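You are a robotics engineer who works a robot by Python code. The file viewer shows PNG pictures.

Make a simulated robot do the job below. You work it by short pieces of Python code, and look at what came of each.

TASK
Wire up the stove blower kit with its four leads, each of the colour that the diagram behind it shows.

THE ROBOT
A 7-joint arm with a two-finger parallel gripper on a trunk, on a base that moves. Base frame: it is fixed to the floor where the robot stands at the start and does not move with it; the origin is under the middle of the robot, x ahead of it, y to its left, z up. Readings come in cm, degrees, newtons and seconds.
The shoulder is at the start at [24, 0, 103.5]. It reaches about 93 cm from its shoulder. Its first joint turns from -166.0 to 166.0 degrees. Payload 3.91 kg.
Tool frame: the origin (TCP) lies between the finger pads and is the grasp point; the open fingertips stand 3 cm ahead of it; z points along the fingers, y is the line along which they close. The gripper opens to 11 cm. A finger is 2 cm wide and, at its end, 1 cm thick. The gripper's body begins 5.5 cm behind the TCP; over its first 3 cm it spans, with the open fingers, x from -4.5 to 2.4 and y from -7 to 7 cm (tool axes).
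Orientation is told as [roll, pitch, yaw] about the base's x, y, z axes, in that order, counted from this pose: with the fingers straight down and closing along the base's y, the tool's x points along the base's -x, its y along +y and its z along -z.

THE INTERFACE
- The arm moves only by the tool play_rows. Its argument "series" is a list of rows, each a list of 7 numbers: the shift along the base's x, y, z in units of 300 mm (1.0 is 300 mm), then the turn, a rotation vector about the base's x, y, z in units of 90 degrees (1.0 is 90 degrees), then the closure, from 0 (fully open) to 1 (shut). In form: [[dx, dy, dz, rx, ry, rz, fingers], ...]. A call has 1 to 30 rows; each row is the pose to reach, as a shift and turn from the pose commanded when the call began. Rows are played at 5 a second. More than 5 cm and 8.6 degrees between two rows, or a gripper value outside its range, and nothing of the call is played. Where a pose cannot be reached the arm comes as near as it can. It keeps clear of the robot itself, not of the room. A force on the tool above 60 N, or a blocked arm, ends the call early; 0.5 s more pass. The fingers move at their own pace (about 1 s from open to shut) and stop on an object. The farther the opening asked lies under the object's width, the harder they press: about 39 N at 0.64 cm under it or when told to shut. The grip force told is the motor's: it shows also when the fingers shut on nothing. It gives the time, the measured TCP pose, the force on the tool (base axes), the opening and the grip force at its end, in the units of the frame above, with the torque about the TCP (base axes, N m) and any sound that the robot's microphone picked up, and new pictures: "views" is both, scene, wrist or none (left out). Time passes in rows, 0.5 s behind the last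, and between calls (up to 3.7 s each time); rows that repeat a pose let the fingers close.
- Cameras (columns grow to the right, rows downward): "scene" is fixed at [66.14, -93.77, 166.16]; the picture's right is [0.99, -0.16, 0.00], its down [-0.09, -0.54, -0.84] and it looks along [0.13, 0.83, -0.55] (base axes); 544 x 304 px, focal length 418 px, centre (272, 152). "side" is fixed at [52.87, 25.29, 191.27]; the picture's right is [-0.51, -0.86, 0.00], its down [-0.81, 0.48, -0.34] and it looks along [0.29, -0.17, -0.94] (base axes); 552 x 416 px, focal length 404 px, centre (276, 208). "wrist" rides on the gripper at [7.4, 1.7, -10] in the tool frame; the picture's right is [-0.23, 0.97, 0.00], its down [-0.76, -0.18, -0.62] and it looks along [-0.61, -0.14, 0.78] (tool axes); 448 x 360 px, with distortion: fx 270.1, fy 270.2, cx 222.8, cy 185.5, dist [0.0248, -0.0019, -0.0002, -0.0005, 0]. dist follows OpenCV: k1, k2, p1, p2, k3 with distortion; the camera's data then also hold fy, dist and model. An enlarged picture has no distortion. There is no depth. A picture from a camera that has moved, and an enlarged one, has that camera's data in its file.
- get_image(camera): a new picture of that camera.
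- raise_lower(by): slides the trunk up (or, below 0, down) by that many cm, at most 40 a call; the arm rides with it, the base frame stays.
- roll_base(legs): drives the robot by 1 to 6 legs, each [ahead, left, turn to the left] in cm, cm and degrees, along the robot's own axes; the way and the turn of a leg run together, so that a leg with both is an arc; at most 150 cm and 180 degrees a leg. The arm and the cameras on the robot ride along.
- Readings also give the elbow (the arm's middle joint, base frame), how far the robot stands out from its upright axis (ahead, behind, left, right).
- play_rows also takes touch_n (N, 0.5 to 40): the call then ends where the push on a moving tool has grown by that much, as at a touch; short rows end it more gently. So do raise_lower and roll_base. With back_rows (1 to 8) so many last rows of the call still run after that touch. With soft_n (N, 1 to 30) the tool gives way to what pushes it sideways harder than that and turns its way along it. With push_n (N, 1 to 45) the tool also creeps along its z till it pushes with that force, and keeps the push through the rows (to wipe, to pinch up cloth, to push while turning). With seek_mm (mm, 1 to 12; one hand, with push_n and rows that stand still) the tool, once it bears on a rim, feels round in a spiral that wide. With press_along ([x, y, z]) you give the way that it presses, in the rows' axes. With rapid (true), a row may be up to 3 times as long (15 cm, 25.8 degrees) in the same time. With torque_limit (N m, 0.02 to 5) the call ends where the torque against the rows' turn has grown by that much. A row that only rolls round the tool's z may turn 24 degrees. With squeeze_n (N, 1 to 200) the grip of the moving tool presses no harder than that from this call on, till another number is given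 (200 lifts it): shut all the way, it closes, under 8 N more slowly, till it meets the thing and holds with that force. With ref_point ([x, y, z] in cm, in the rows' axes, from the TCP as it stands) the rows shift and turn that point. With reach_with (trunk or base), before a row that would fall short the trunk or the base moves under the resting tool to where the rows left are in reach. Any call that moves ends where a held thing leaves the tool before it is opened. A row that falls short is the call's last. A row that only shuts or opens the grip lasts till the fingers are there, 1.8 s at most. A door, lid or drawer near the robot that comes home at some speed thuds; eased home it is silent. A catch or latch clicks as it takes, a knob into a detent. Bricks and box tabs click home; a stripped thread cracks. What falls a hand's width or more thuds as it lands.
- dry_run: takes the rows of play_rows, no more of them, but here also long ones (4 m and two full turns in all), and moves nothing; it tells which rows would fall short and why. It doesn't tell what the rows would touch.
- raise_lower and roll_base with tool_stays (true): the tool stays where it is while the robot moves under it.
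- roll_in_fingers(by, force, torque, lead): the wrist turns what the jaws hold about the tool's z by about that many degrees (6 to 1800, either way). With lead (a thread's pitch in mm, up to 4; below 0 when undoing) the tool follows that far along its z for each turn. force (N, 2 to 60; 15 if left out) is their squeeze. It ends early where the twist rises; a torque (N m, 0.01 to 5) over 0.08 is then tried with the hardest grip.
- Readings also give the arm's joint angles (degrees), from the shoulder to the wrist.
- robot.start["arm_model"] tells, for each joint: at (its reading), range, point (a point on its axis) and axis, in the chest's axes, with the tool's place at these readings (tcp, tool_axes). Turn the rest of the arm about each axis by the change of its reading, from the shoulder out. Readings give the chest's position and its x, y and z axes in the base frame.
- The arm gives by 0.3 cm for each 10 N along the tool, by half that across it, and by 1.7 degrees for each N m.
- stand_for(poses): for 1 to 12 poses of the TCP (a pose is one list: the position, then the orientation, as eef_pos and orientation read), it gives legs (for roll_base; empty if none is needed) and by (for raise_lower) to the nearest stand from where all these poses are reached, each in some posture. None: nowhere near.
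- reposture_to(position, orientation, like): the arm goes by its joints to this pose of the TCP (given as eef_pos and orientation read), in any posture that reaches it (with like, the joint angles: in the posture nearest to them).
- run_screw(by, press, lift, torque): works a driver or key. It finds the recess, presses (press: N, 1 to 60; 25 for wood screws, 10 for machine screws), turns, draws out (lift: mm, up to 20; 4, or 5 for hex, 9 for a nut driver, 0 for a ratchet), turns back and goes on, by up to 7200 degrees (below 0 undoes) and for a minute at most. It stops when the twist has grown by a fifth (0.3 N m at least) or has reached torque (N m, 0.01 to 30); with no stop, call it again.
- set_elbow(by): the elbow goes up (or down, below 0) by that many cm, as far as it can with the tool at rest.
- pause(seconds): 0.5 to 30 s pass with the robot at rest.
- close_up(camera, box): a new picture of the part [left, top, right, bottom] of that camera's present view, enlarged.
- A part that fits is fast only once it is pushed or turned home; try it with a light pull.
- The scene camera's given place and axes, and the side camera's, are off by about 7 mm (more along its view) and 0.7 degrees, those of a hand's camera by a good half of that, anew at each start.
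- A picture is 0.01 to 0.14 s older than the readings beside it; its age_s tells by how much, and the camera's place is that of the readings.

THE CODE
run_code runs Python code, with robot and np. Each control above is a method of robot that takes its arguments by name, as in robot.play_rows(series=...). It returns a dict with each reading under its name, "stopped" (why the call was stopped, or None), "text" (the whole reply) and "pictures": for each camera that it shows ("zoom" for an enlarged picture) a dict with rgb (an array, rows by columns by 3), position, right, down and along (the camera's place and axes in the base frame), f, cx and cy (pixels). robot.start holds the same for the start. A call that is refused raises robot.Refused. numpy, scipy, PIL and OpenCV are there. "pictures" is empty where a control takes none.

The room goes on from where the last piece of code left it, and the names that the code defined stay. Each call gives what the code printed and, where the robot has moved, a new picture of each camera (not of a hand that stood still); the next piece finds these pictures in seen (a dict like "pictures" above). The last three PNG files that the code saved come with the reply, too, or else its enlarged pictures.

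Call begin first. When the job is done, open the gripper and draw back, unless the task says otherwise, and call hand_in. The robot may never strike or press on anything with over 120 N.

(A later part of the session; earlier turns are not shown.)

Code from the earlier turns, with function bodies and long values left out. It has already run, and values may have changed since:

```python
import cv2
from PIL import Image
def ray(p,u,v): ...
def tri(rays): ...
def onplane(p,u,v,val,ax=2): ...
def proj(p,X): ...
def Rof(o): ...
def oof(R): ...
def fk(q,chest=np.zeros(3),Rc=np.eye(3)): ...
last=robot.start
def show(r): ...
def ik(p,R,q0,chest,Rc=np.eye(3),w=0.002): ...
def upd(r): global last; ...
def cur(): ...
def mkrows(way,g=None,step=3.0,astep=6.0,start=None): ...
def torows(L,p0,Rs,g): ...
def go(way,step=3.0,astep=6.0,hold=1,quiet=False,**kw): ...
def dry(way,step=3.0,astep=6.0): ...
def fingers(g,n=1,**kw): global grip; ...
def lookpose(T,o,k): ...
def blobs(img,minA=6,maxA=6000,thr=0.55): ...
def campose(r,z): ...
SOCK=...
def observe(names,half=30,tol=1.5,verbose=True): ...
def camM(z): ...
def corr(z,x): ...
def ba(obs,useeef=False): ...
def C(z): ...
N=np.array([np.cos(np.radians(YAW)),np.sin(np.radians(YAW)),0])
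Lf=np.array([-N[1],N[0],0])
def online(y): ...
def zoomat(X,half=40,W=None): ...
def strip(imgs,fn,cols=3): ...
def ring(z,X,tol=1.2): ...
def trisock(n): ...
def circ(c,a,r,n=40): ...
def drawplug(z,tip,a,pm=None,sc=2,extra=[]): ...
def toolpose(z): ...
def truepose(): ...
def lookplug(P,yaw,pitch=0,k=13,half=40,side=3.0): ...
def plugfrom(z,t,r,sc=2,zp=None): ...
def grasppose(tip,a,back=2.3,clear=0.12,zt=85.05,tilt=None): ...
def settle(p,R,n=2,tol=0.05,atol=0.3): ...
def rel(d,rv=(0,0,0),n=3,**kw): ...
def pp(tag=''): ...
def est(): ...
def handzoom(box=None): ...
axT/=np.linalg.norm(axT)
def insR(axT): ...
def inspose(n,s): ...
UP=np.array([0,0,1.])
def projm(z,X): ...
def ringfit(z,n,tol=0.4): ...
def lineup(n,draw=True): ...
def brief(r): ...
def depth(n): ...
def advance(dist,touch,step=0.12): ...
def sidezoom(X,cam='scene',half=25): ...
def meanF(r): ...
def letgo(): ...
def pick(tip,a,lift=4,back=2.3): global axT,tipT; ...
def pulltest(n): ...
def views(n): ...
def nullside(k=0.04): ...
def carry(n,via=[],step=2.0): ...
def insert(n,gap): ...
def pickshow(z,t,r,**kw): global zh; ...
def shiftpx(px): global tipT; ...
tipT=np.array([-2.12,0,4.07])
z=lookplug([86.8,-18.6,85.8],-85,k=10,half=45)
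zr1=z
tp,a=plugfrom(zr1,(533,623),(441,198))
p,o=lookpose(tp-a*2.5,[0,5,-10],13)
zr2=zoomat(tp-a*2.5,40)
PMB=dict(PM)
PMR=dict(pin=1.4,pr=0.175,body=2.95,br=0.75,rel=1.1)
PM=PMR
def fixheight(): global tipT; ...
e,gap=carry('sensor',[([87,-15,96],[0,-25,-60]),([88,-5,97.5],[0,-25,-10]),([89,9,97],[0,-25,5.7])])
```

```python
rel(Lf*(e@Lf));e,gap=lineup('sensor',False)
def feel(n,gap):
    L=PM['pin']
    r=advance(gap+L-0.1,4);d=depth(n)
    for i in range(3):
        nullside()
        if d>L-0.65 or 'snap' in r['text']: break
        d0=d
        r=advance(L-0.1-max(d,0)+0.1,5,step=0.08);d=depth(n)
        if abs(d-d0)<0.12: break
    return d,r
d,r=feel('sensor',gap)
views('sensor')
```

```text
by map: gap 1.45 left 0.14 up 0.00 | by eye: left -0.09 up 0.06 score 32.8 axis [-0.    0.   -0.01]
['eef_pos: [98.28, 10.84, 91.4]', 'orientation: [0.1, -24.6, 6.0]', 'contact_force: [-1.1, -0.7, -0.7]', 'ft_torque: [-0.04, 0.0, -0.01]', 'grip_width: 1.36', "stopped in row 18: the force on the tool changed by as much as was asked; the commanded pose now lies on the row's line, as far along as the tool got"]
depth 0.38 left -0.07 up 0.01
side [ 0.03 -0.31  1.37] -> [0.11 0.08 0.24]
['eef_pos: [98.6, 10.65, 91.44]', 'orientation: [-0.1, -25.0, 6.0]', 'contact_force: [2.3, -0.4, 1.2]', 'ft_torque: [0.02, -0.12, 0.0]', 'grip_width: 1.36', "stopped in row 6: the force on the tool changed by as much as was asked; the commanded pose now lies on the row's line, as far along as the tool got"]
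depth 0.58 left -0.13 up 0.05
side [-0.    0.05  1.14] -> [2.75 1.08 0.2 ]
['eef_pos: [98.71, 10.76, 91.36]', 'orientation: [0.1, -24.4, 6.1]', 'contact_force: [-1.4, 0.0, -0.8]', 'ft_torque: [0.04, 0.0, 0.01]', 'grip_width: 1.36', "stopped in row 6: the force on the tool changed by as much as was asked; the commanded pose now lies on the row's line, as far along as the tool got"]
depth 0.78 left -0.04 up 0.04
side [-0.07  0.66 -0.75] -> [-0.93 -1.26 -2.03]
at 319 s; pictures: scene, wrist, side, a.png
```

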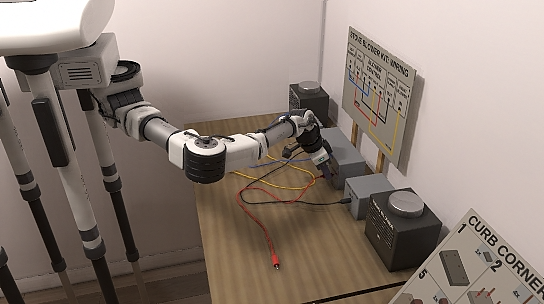

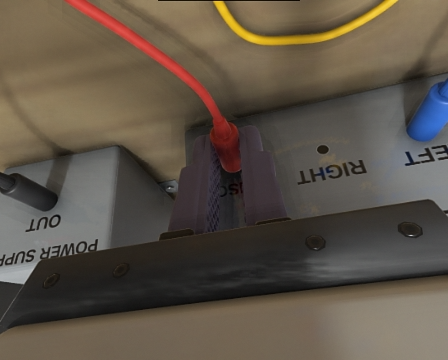

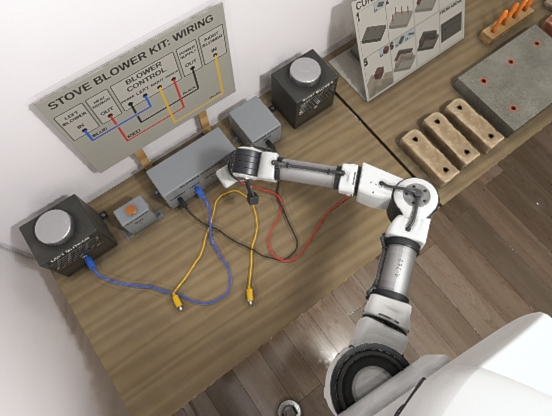

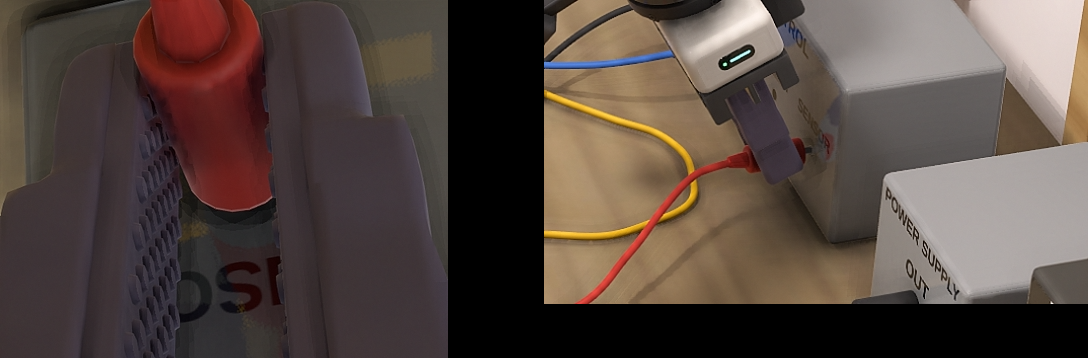

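```python
r=advance(1.1,20,step=0.08);depth('sensor')
if 'snap' in r['text']: print(pulltest('sensor'))
views('sensor')
```

```text
['eef_pos: [99.25, 10.96, 91.45]', 'orientation: [-0.2, -24.4, 5.5]', 'contact_force: [-9.8, -4.1, 2.0]', 'ft_torque: [-0.1, 0.16, -0.12]', 'grip_width: 1.36', 'heard: snap']
depth 1.26 left -0.02 up 0.06
F -9.9
F -5.1 depth 1.40 left -0.03 up 0.04
F -0.6 depth 1.29 left -0.02 up 0.04
F 2.5 depth 1.39 left -0.01 up 0.08
True
at 325 s; pictures: scene, wrist, side, a.png
```

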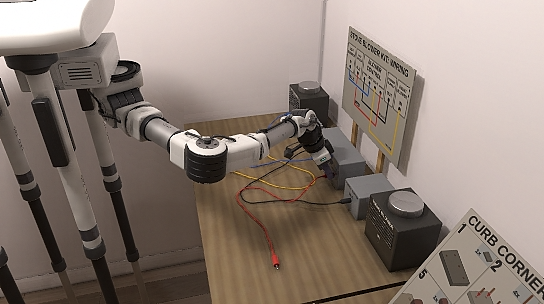

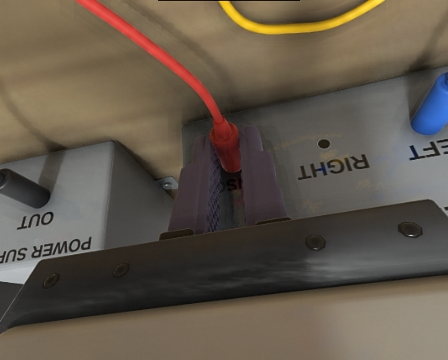

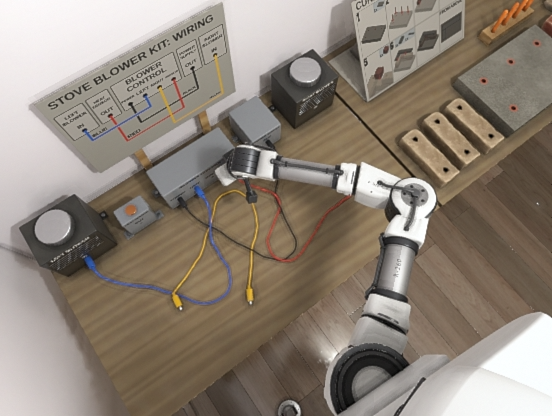

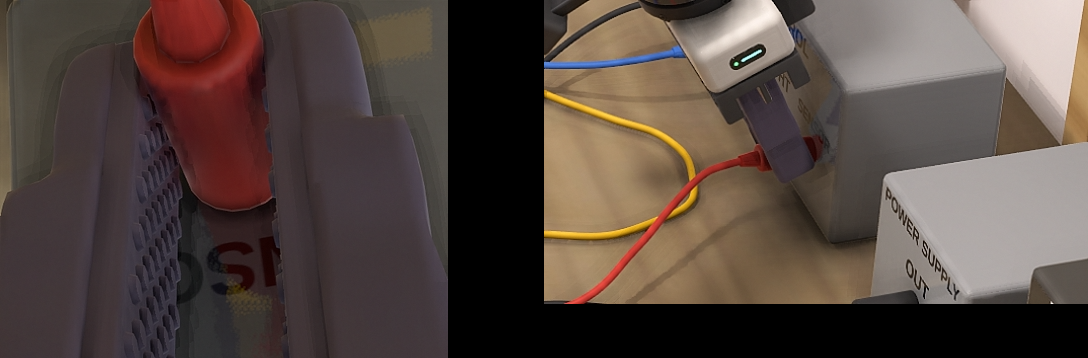

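```python
letgo()
z=zoomat(SOCK['sensor']-N*1.5,40);z2=sidezoom(SOCK['sensor'],half=25)
strip([z['rgb'],z2['rgb']],'a.png')
go([([84,-3,103],[0,-10,-40]),([77,-14,100],[0,0,-85])])
z=robot.close_up(camera='side',box=[150,120,370,320])['pictures']['zoom']
Image.fromarray(cv2.resize(z['rgb'],None,fx=2,fy=2,interpolation=cv2.INTER_CUBIC)).save('c.png')
z=lookplug([78.3,-20,85.8],-85,k=10,half=48)
Image.fromarray(drawplug(z,None,None)).save('b.png')
```

```text
F [-7.42 -2.47  0.87]
F [-6.07 -2.8   0.52]
pos [99.23, 10.95, 91.44] ori [-0.3, -24.6, 5.6] F [0.3, -0.4, -0.5] T [0.0, -0.01, -0.02] w 3.07 g 0.0 stop None
   q [57.3, 87.6, -96.9, 102.4, 69.0, -65.6, 44.7] elbow [63.61, -13.15, 113.83] chest [30.67, 15.39, 116.09] t 328.2
pos [94.45, 10.48, 98.4] ori [-0.1, -24.5, 5.5] F [-0.2, -0.4, 0.9] T [0.0, 0.0, -0.01] w 3.07 g 0.1 stop None
   q [63.8, 94.7, -90.1, 113.0, 76.5, -70.8, 47.0] elbow [59.83, -15.48, 117.92] chest [30.68, 15.35, 115.04] t 330.5
pos [77.12, -13.94, 100.06] ori [0.1, -0.2, -84.6] F [-0.6, 0.6, -0.1] T [-0.02, 0.01, -0.02] w 3.07 g 0.1 stop None
   q [94.7, 97.6, -86.9, 110.2, 98.0, -90.2, 100.7] elbow [41.02, -20.5, 119.78] chest [30.87, 15.32, 114.89] t 334.1
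pos [78.03, -16.48, 94.93] ori [0.1, -0.2, -85.2] F [-0.8, -0.2, 0.1] T [0.0, 0.0, 0.02] w 3.07 g 0.1 stop None
   q [93.5, 94.0, -92.2, 106.2, 92.9, -86.7, 97.9] elbow [42.11, -20.82, 117.26] chest [30.86, 15.3, 114.84] t 335.2
at 335 s; pictures: scene, wrist, side, a.png, c.png, b.png
```

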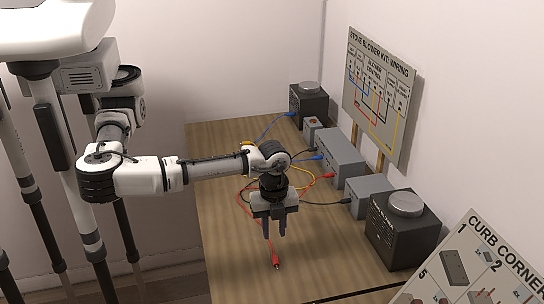

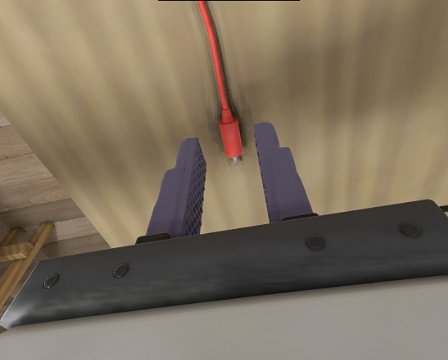

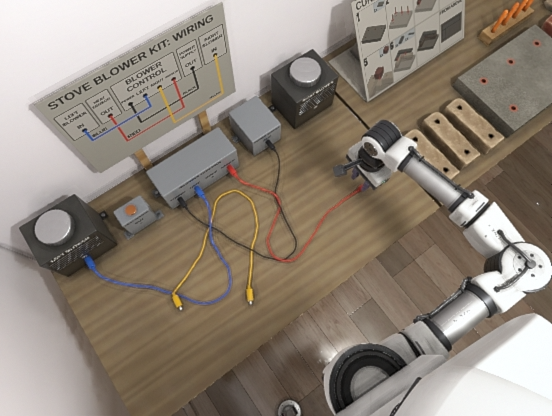

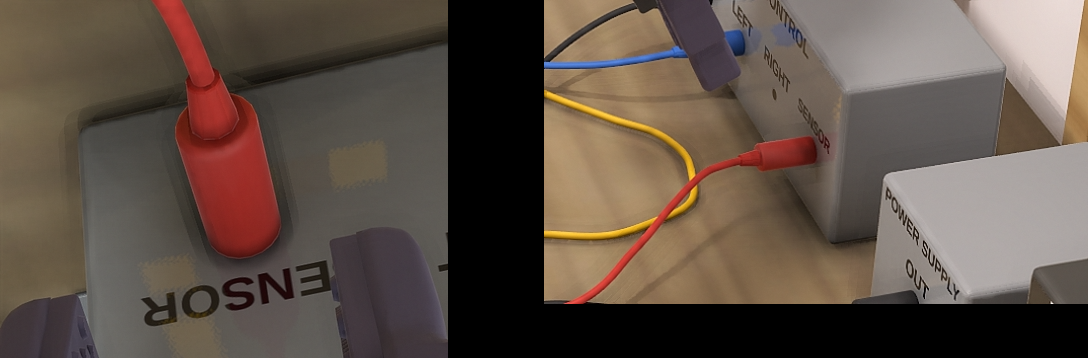

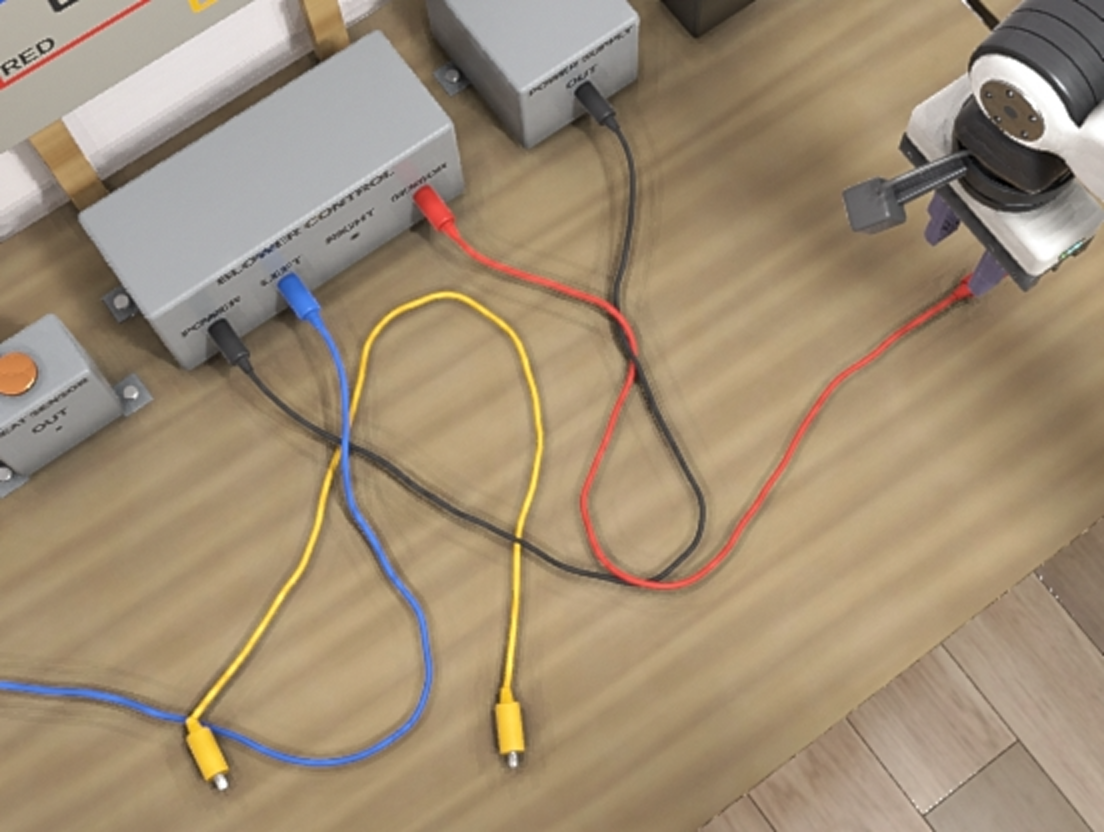

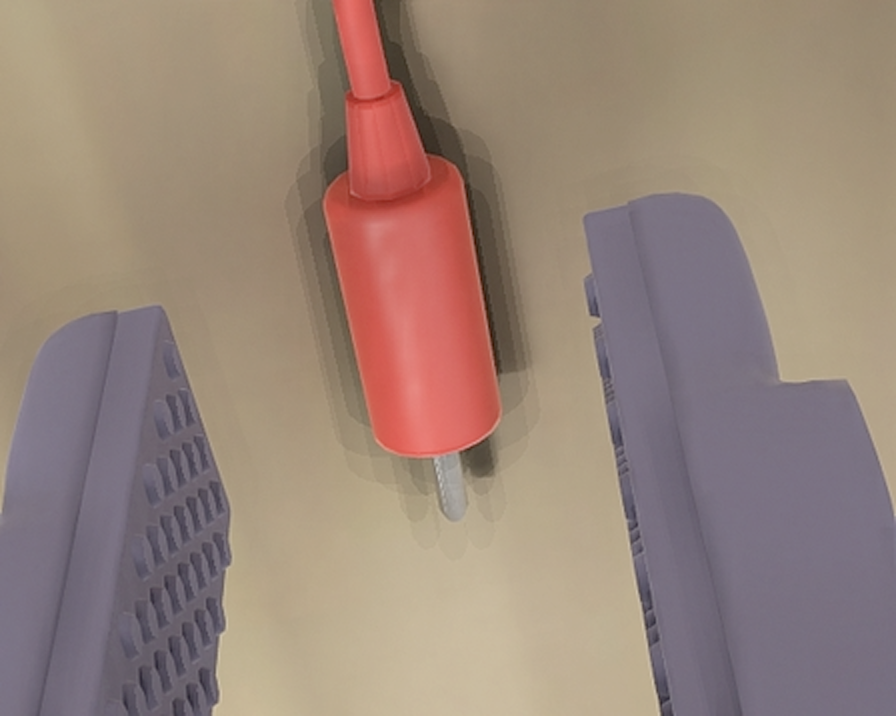

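```python
pickshow(z,(455,518),(373,90))
```

```text
tip [ 78.07 -22.17  85.8 ] len 5.45 yaw -87.8
err [-0.13 -0.09 -0.2 ] [-0.07  0.03 -0.11]
stopped in row 13: the force on the tool changed by as much as was asked; the commanded pose now lies on the row's line, as far along as the tool got
corner [ 77.88 -18.56  85.01]
side offset 0.10646307954420212
[-2.69  0.    3.95] [-0.91  0.    0.42]
pos [77.91, -18.13, 88.2] ori [0.1, -24.9, -87.7] F [0.7, 0.1, -0.9] T [0.0, 0.0, 0.0] w 1.34 g 39.3 stop None
   q [89.1, 96.0, -106.3, 114.0, 65.8, -83.1, 117.0] elbow [44.65, -20.61, 117.67] chest [30.79, 15.34, 114.82] t 342.9
pos [77.78, -18.27, 92.39] ori [0.1, -24.9, -87.7] F [-0.8, 0.2, 0.2] T [-0.01, -0.01, 0.03] w 1.34 g 38.6 stop None
   q [90.5, 98.6, -101.6, 115.2, 69.8, -85.8, 115.1] elbow [44.04, -20.35, 119.41] chest [30.79, 15.34, 114.82] t 344.4
[-2.68  0.    3.96]
at 344 s; pictures: scene, wrist, side, b.png, a.png
```

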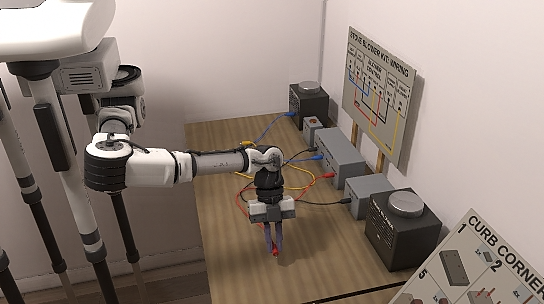

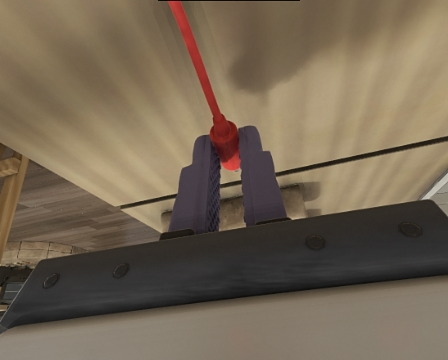

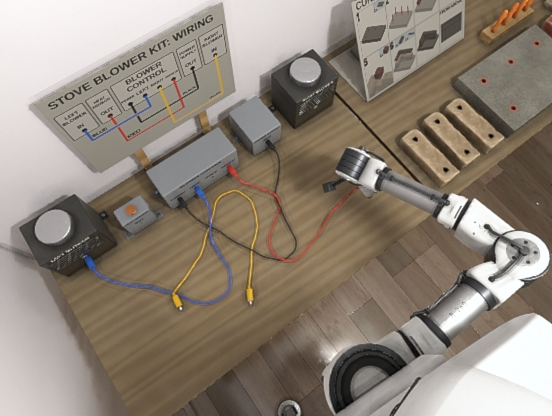

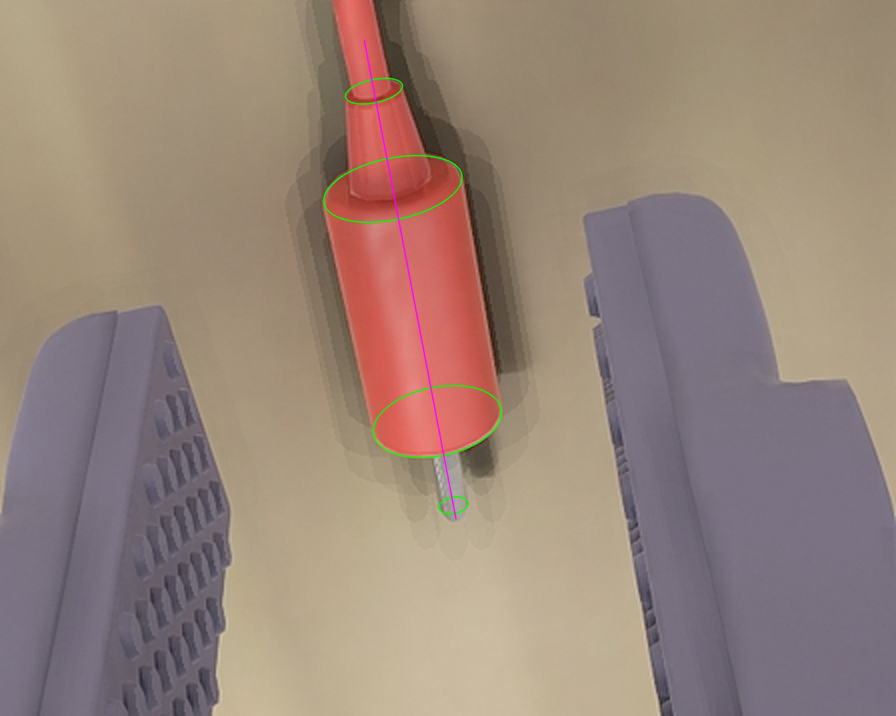

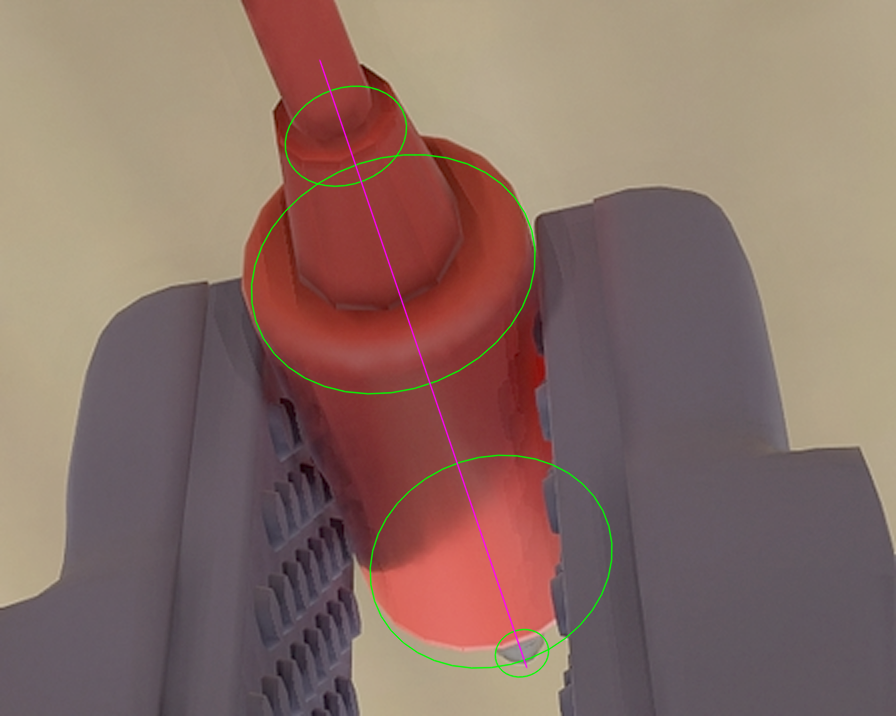

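```python
shiftpx(-17)
go([([80,-12,106],[0,-25,-60]),([84,2,117],[0,-25,-10]),([85,16,114],[0,-25,10]),([86,29,104],[0,-25,15])],step=2,touch_n=4)
z=robot.close_up(camera='scene',box=[200,80,400,240])['pictures']['zoom']
Image.fromarray(cv2.resize(z['rgb'],None,fx=2,fy=2,interpolation=cv2.INTER_CUBIC)).save('c.png')
```

```text
[-2.61  0.    4.01]
pos [86.12, 29.16, 103.84] ori [-0.2, -25.3, 14.6] F [0.2, -0.4, 0.5] T [-0.01, 0.0, 0.04] w 1.34 g 39.4 stop None
   q [46.8, 104.0, -84.8, 125.2, 80.9, -75.9, 67.9] elbow [67.21, -7.79, 123.83] chest [30.8, 15.28, 114.85] t 371.2
at 371 s; pictures: scene, wrist, side, c.png
```

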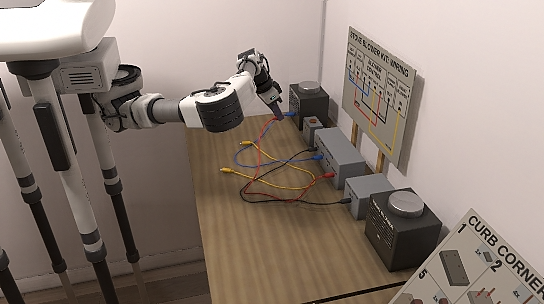

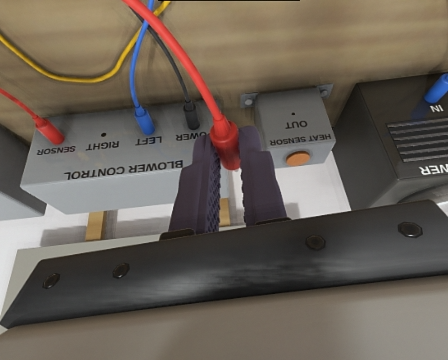

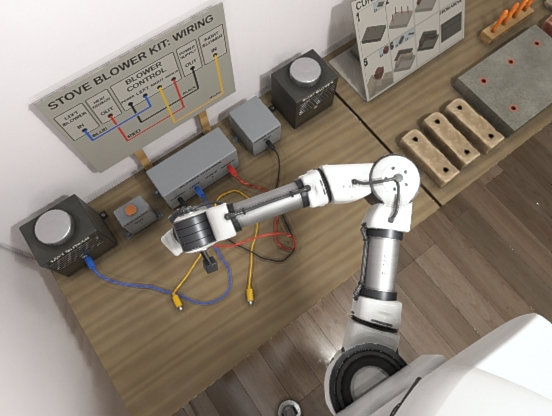

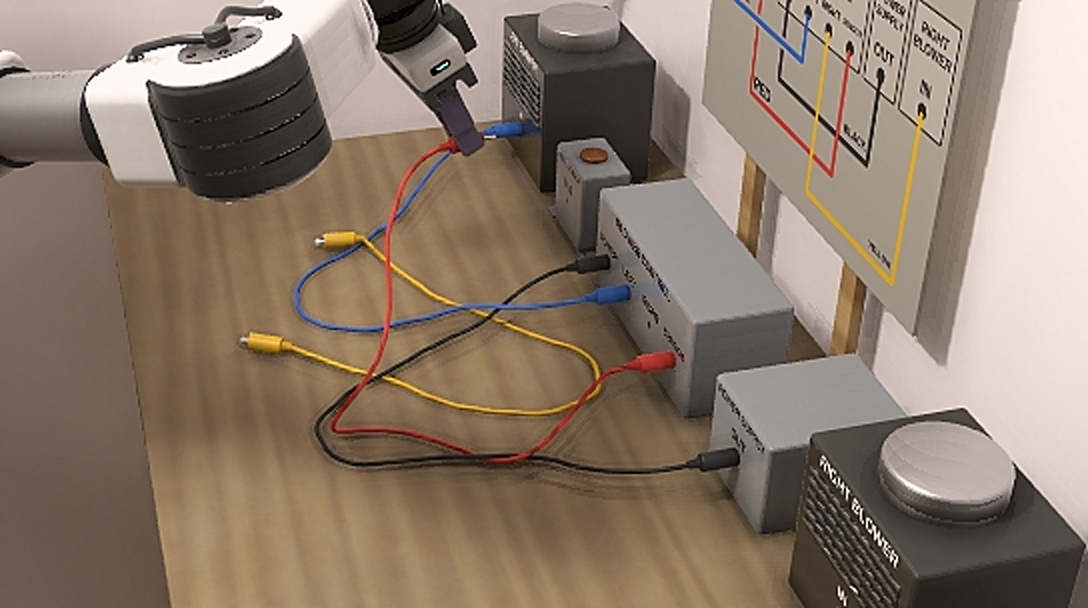

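```python
e,gap=carry('heat',[([88,37,99],[0,-25,8])])
```

```text
pos [93.16, 38.37, 91.59] ori [-0.3, -24.8, 6.0] F [0.1, 0.8, 0.0] T [-0.01, 0.0, 0.02] w 1.34 g 39.2 stop None
   q [24.9, 96.0, -101.0, 105.4, 67.9, -72.4, 80.3] elbow [74.9, 3.4, 117.36] chest [30.82, 15.21, 114.59] t 379.4
by map: gap 2.08 left 0.27 up -0.06 | by eye: left 0.17 up -0.03 score 12.0 axis [-0.    0.   -0.01]
by map: gap 1.46 left 0.06 up -0.01 | by eye: left -0.04 up 0.02 score 25.2 axis [-0.  0. -0.]
by map: gap 1.46 left 0.06 up -0.01 | by eye: left -0.04 up 0.02 score 25.2 axis [-0.  0. -0.]
at 380 s; pictures: scene, wrist, side, a.png
```

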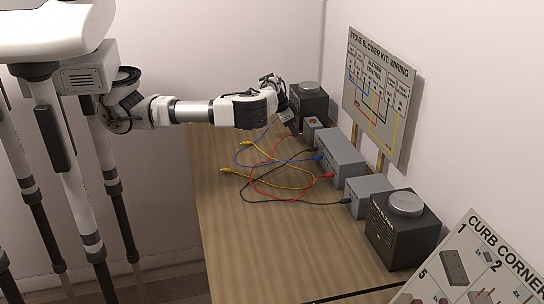

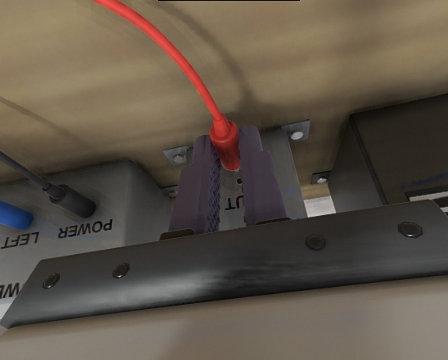

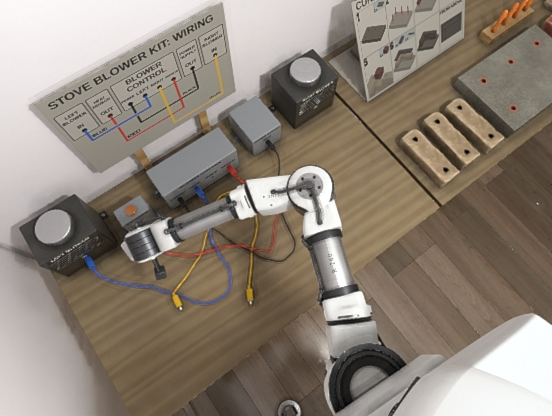

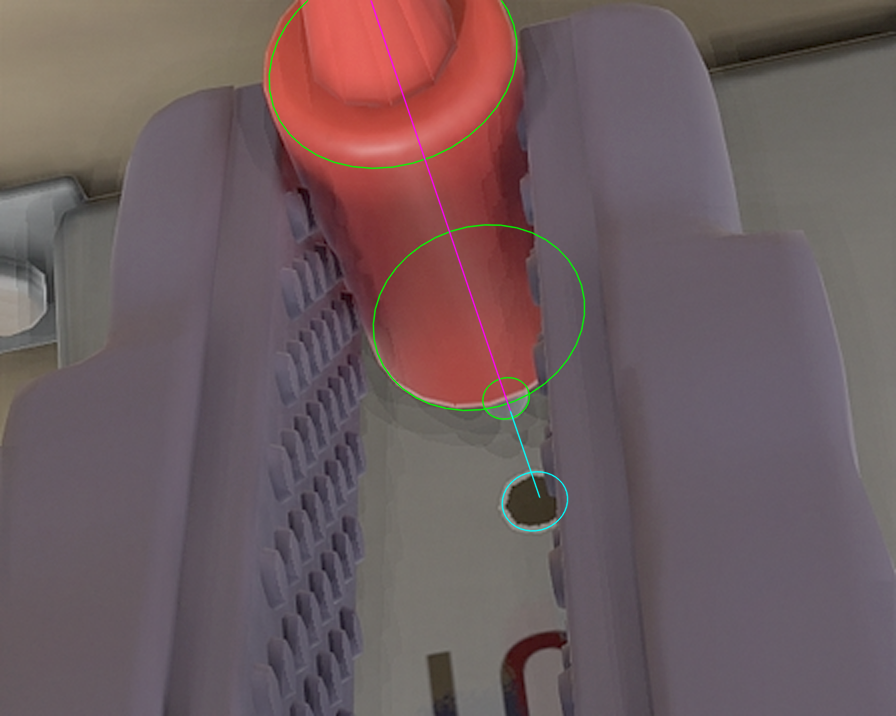

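```python
rel(UP*0.04)
d,r=feel('heat',gap)
if d>0.4:
    if 'snap' not in r['text']:
        r=advance(1.4-d+0.5,20,step=0.08);depth('heat')
    if 'snap' in r['text']: print(pulltest('heat'))
views('heat')
```

```text
['eef_pos: [95.33, 38.92, 91.42]', 'orientation: [0.2, -24.8, 5.8]', 'contact_force: [-0.3, -2.2, 0.6]', 'ft_torque: [-0.01, 0.02, -0.07]', 'grip_width: 1.34', "stopped in row 18: the force on the tool changed by as much as was asked; the commanded pose now lies on the row's line, as far along as the tool got"]
depth 0.16 left 0.16 up -0.06
side [ 0.06 -0.55 -0.29] -> [-0.81 -0.59 -1.47]
['eef_pos: [95.92, 38.84, 91.51]', 'orientation: [-0.2, -24.2, 5.7]', 'contact_force: [-0.6, -0.3, -2.2]', 'ft_torque: [-0.06, 0.08, -0.04]', 'grip_width: 1.34', "stopped in row 13: the force on the tool changed by as much as was asked; the commanded pose now lies on the row's line, as far along as the tool got"]
depth 0.90 left 0.07 up 0.07
side [ 0.01 -0.08 -2.67] -> [-0.75  0.   -0.57]
['eef_pos: [96.57, 38.9, 91.53]', 'orientation: [-0.1, -24.5, 5.4]', 'contact_force: [-8.4, -4.4, -1.0]', 'ft_torque: [-0.05, 0.18, -0.07]', 'grip_width: 1.34', 'heard: snap']
depth 1.41 left 0.01 up 0.02
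F -9.1
F -3.0 depth 1.43 left 0.00 up 0.09
F -1.9 depth 1.40 left 0.02 up 0.05
F -1.2 depth 1.40 left 0.02 up 0.05
F -1.2 depth 1.40 left 0.02 up 0.05
F 1.4 depth 1.40 left 0.01 up 0.05
F 4.6 depth 1.53 left -0.02 up -0.03
True
at 400 s; pictures: scene, wrist, side, a.png
```

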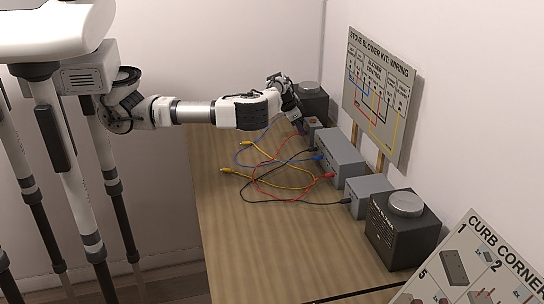

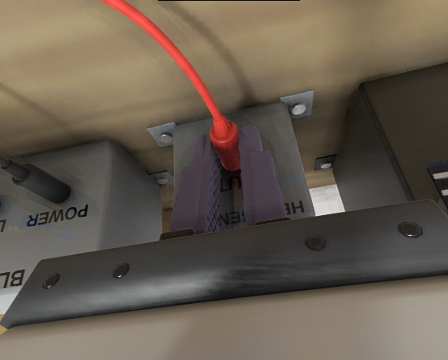

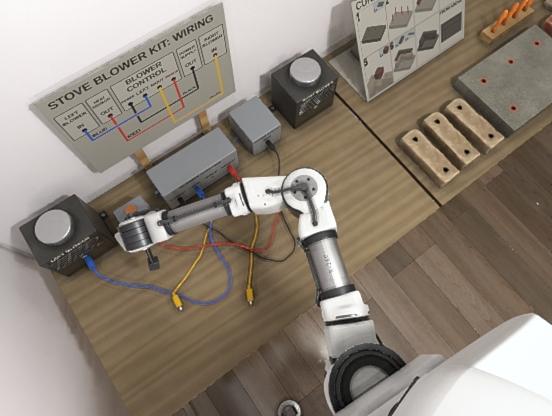

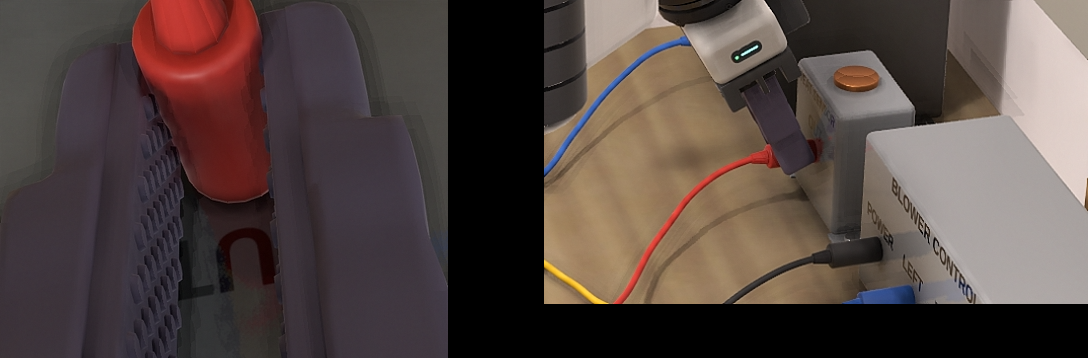

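```python
letgo()
z=zoomat(SOCK['heat']-N*1.5,40);z2=sidezoom(SOCK['heat'],half=25)
strip([z['rgb'],z2['rgb']],'a.png')
go([([82,25,106],[0,-15,5]),([76,-12,108],[0,-10,0])])
z=robot.close_up(camera='side',box=[110,150,330,330])['pictures']['zoom'];zY=z
Image.fromarray(cv2.resize(z['rgb'],None,fx=2,fy=2,interpolation=cv2.INTER_CUBIC)).save('c.png')
z=robot.close_up(camera='scene',box=[210,120,350,210])['pictures']['zoom']
Image.fromarray(cv2.resize(z['rgb'],None,fx=2,fy=2,interpolation=cv2.INTER_CUBIC)).save('b.png')
```

```text
F [-5.92 -3.04  1.95]
F [-2.5  -1.27  1.33]
pos [96.46, 38.91, 91.45] ori [0.2, -24.9, 5.5] F [0.5, -0.8, -0.3] T [-0.01, -0.03, 0.02] w 3.11 g 0.1 stop None
   q [22.9, 93.9, -99.9, 98.2, 68.1, -71.8, 75.4] elbow [75.11, 4.57, 116.39] chest [30.67, 15.28, 114.46] t 402.9
pos [91.56, 38.45, 98.45] ori [0.2, -25.0, 5.6] F [0.1, -0.3, 0.2] T [0.02, -0.03, -0.01] w 3.11 g 0.1 stop None
   q [26.6, 100.4, -93.6, 108.5, 74.0, -77.7, 79.8] elbow [74.35, 2.6, 120.38] chest [30.66, 15.28, 114.46] t 404.9
pos [75.98, -12.02, 107.9] ori [0.3, -10.0, 0.3] F [0.9, 0.2, -1.0] T [0.02, -0.02, 0.01] w 3.11 g 0.0 stop None
   q [98.7, 94.1, -70.8, 116.0, 99.3, -95.8, 19.0] elbow [38.89, -20.48, 117.96] chest [30.82, 15.25, 114.31] t 409.4
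at 409 s; pictures: scene, wrist, side, a.png, c.png, b.png
```

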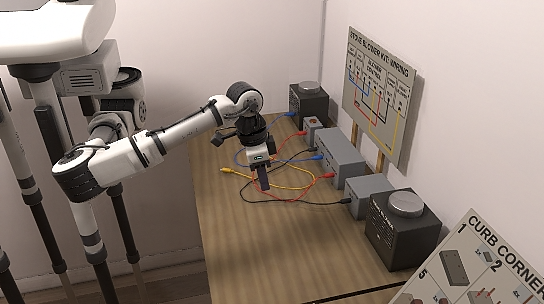

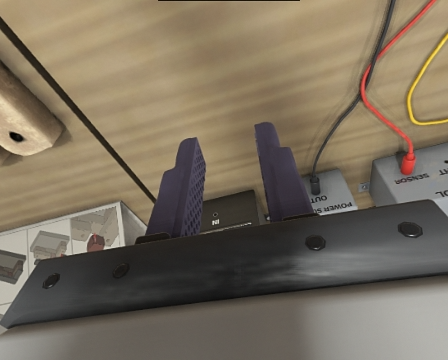

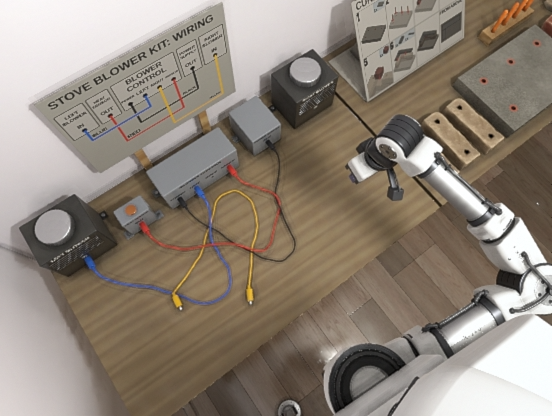

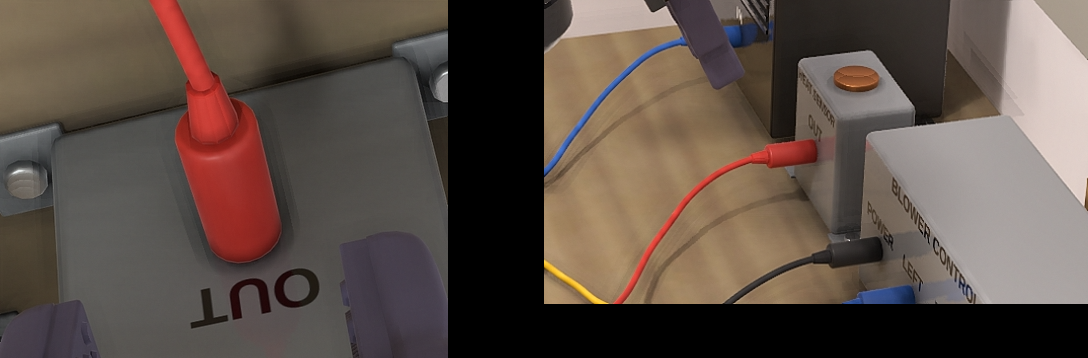

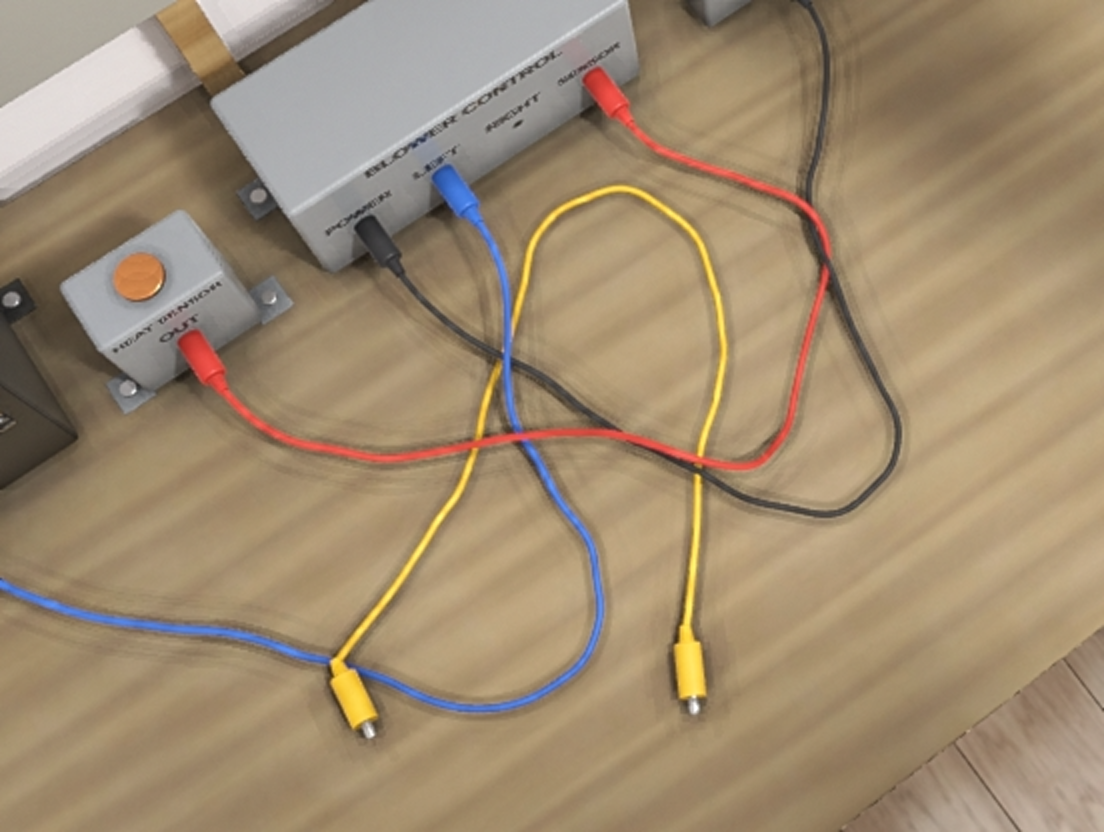

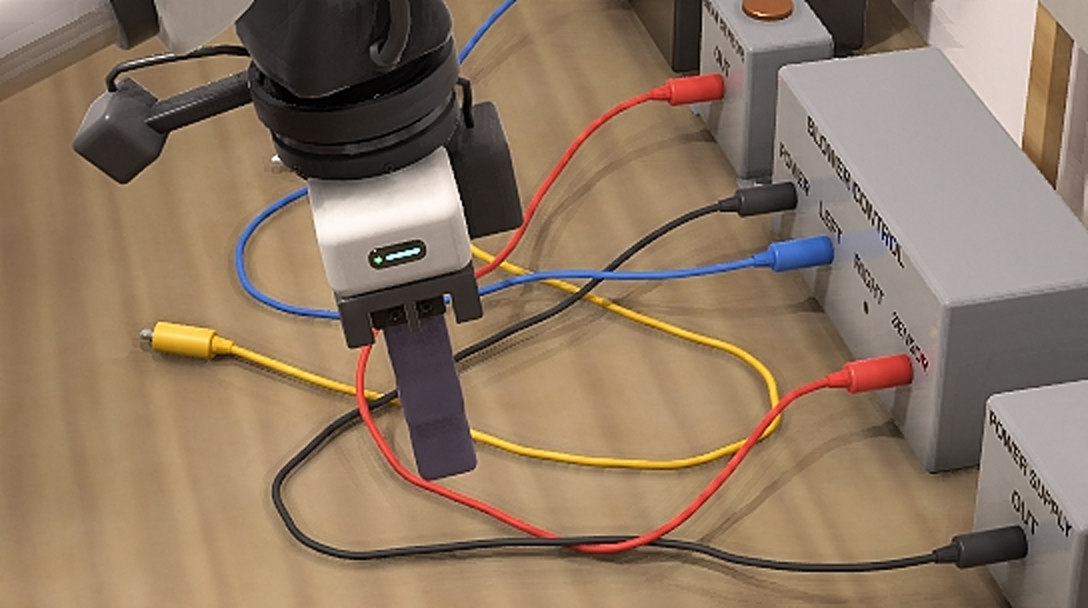

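```python
PM=PMB;TILT=28
# place from the side camera, corrected with the known sockets
def sideXY(z,u,v,sc=2): return onplane(z,u/sc,v/sc,85.8-3.3)+[-1.6,0,3.3]
print(sideXY(zY,690,670),sideXY(zY,352,697))
way=[([76,10,104],[0,-5,70]),([72,20,100],[0,0,150])]
dry(way);go(way)
z=lookplug([68.2,23.2,85.8],150,k=10,half=55)
Image.fromarray(drawplug(z,None,None)).save('b.png')
```

```text
[67.46 23.78 85.8 ] [75.97 41.16 85.8 ]
every row is in reach
pos [72.12, 20.05, 100.15] ori [-0.5, 0.0, 149.8] F [-1.1, -0.8, 0.2] T [0.01, -0.03, -0.01] w 3.11 g 0.1 stop None
   q [60.9, 90.7, -79.1, 138.5, 98.5, -96.2, -71.6] elbow [61.29, -14.29, 116.02] chest [30.79, 15.32, 114.8] t 415.2
pos [71.02, 20.98, 95.0] ori [-0.1, 0.2, 149.8] F [0.6, -0.8, -0.2] T [0.02, -0.01, -0.04] w 3.11 g 0.0 stop None
   q [60.0, 88.6, -87.4, 141.0, 90.9, -92.7, -68.6] elbow [61.66, -14.0, 113.76] chest [30.78, 15.22, 114.42] t 416.3
at 416 s; pictures: scene, wrist, side, b.png
```

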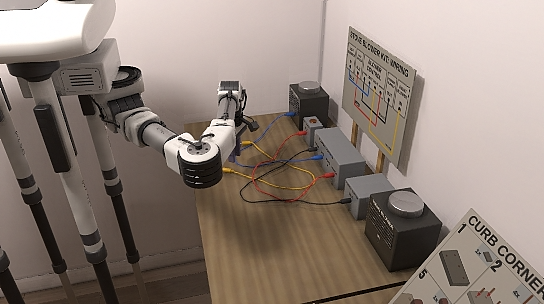

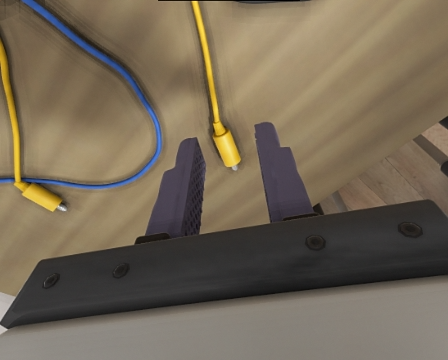

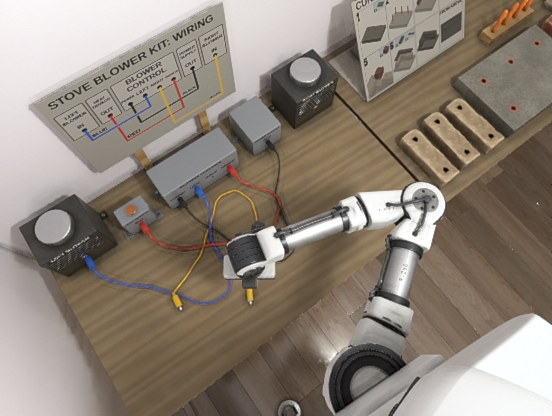

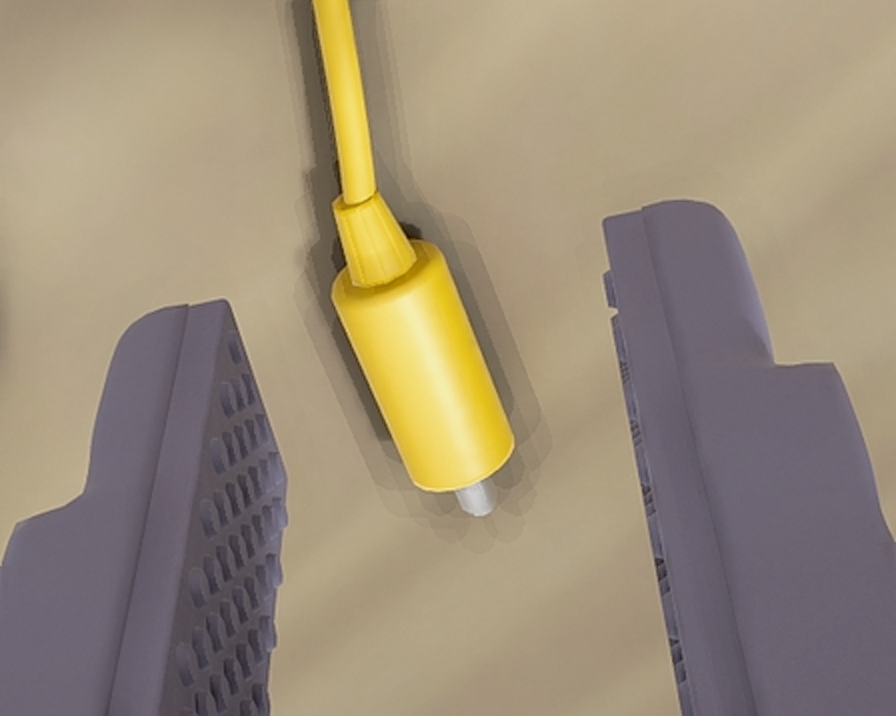

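```python
zyB=z
tp,a=plugfrom(z,(482,513),(356,201))
pg,Rg=grasppose(tp,a);print(pg,oof(Rg))
dry([(pg+UP*5,Rg),(pg,Rg)],step=1.5,astep=3)
ch=np.array(last['chest position'])
q,e=ik(pg,Rg,np.array(last['joint angles']),ch);print(q,e,fk(q,ch)[2])
```

```text
tip [66.11 24.58 85.8 ] len 4.95 yaw 156.3
[69.61 23.04 88.29] [  0.   -28.   156.31]
every row is in reach
[ 59.21  75.02 -96.08 126.54 102.42 -93.04 -86.97] 0.00033149059879770574 [[ 40.78  15.22 124.42]
 [ 40.78  15.22 114.42]
 [ 46.12   6.26 111.63]
 [ 61.54 -12.78 104.75]
 [ 69.1   -3.38 104.64]
 [ 78.42  19.18 106.39]
 [ 75.41  20.5  100.21]]
at 416 s; pictures: scene, wrist, side
```

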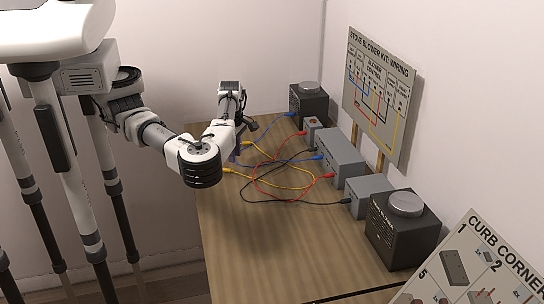

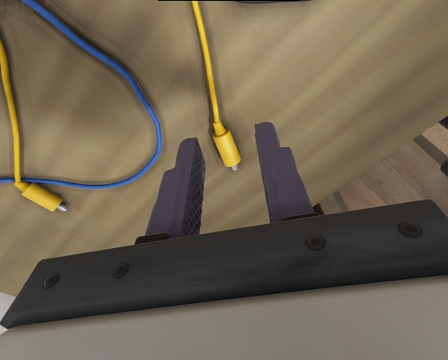

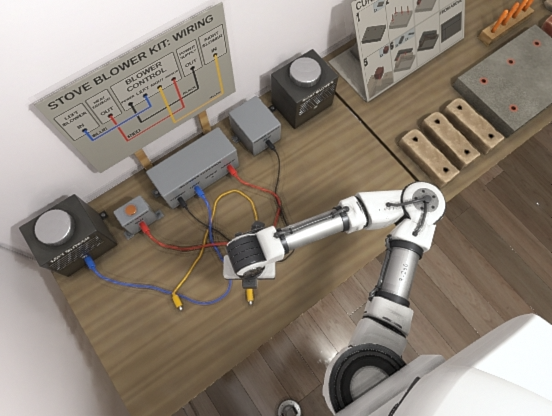

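```python
pickshow(zyB,(482,513),(356,201))
```

```text
tip [66.11 24.58 85.8 ] len 4.95 yaw 156.3
err [-0.02 -0.11 -0.14] [ 0.13 -0.02 -0.32]
stopped in row 13: the force on the tool changed by as much as was asked; the commanded pose now lies on the row's line, as far along as the tool got
corner [69.07 23.21 85.04]
side offset 0.07143961403244573
[-2.17  0.    3.97] [-0.88  0.    0.47]
pos [69.51, 23.02, 88.31] ori [-0.3, -28.2, 156.2] F [-0.6, 0.5, 0.9] T [0.01, 0.01, -0.02] w 1.36 g 39.0 stop None
   q [59.8, 75.0, -96.7, 126.5, 102.1, -92.5, -87.5] elbow [61.08, -12.93, 105.14] chest [30.8, 15.3, 114.68] t 424.3
pos [69.7, 23.19, 92.16] ori [-0.3, -28.2, 156.3] F [0.2, -0.1, -1.0] T [0.0, 0.03, 0.0] w 1.36 g 38.8 stop None
   q [59.0, 76.9, -91.3, 127.7, 107.0, -94.9, -85.0] elbow [62.34, -12.83, 106.5] chest [30.8, 15.31, 114.67] t 425.6
[-2.18  0.    3.95]
at 426 s; pictures: scene, wrist, side, b.png, a.png
```

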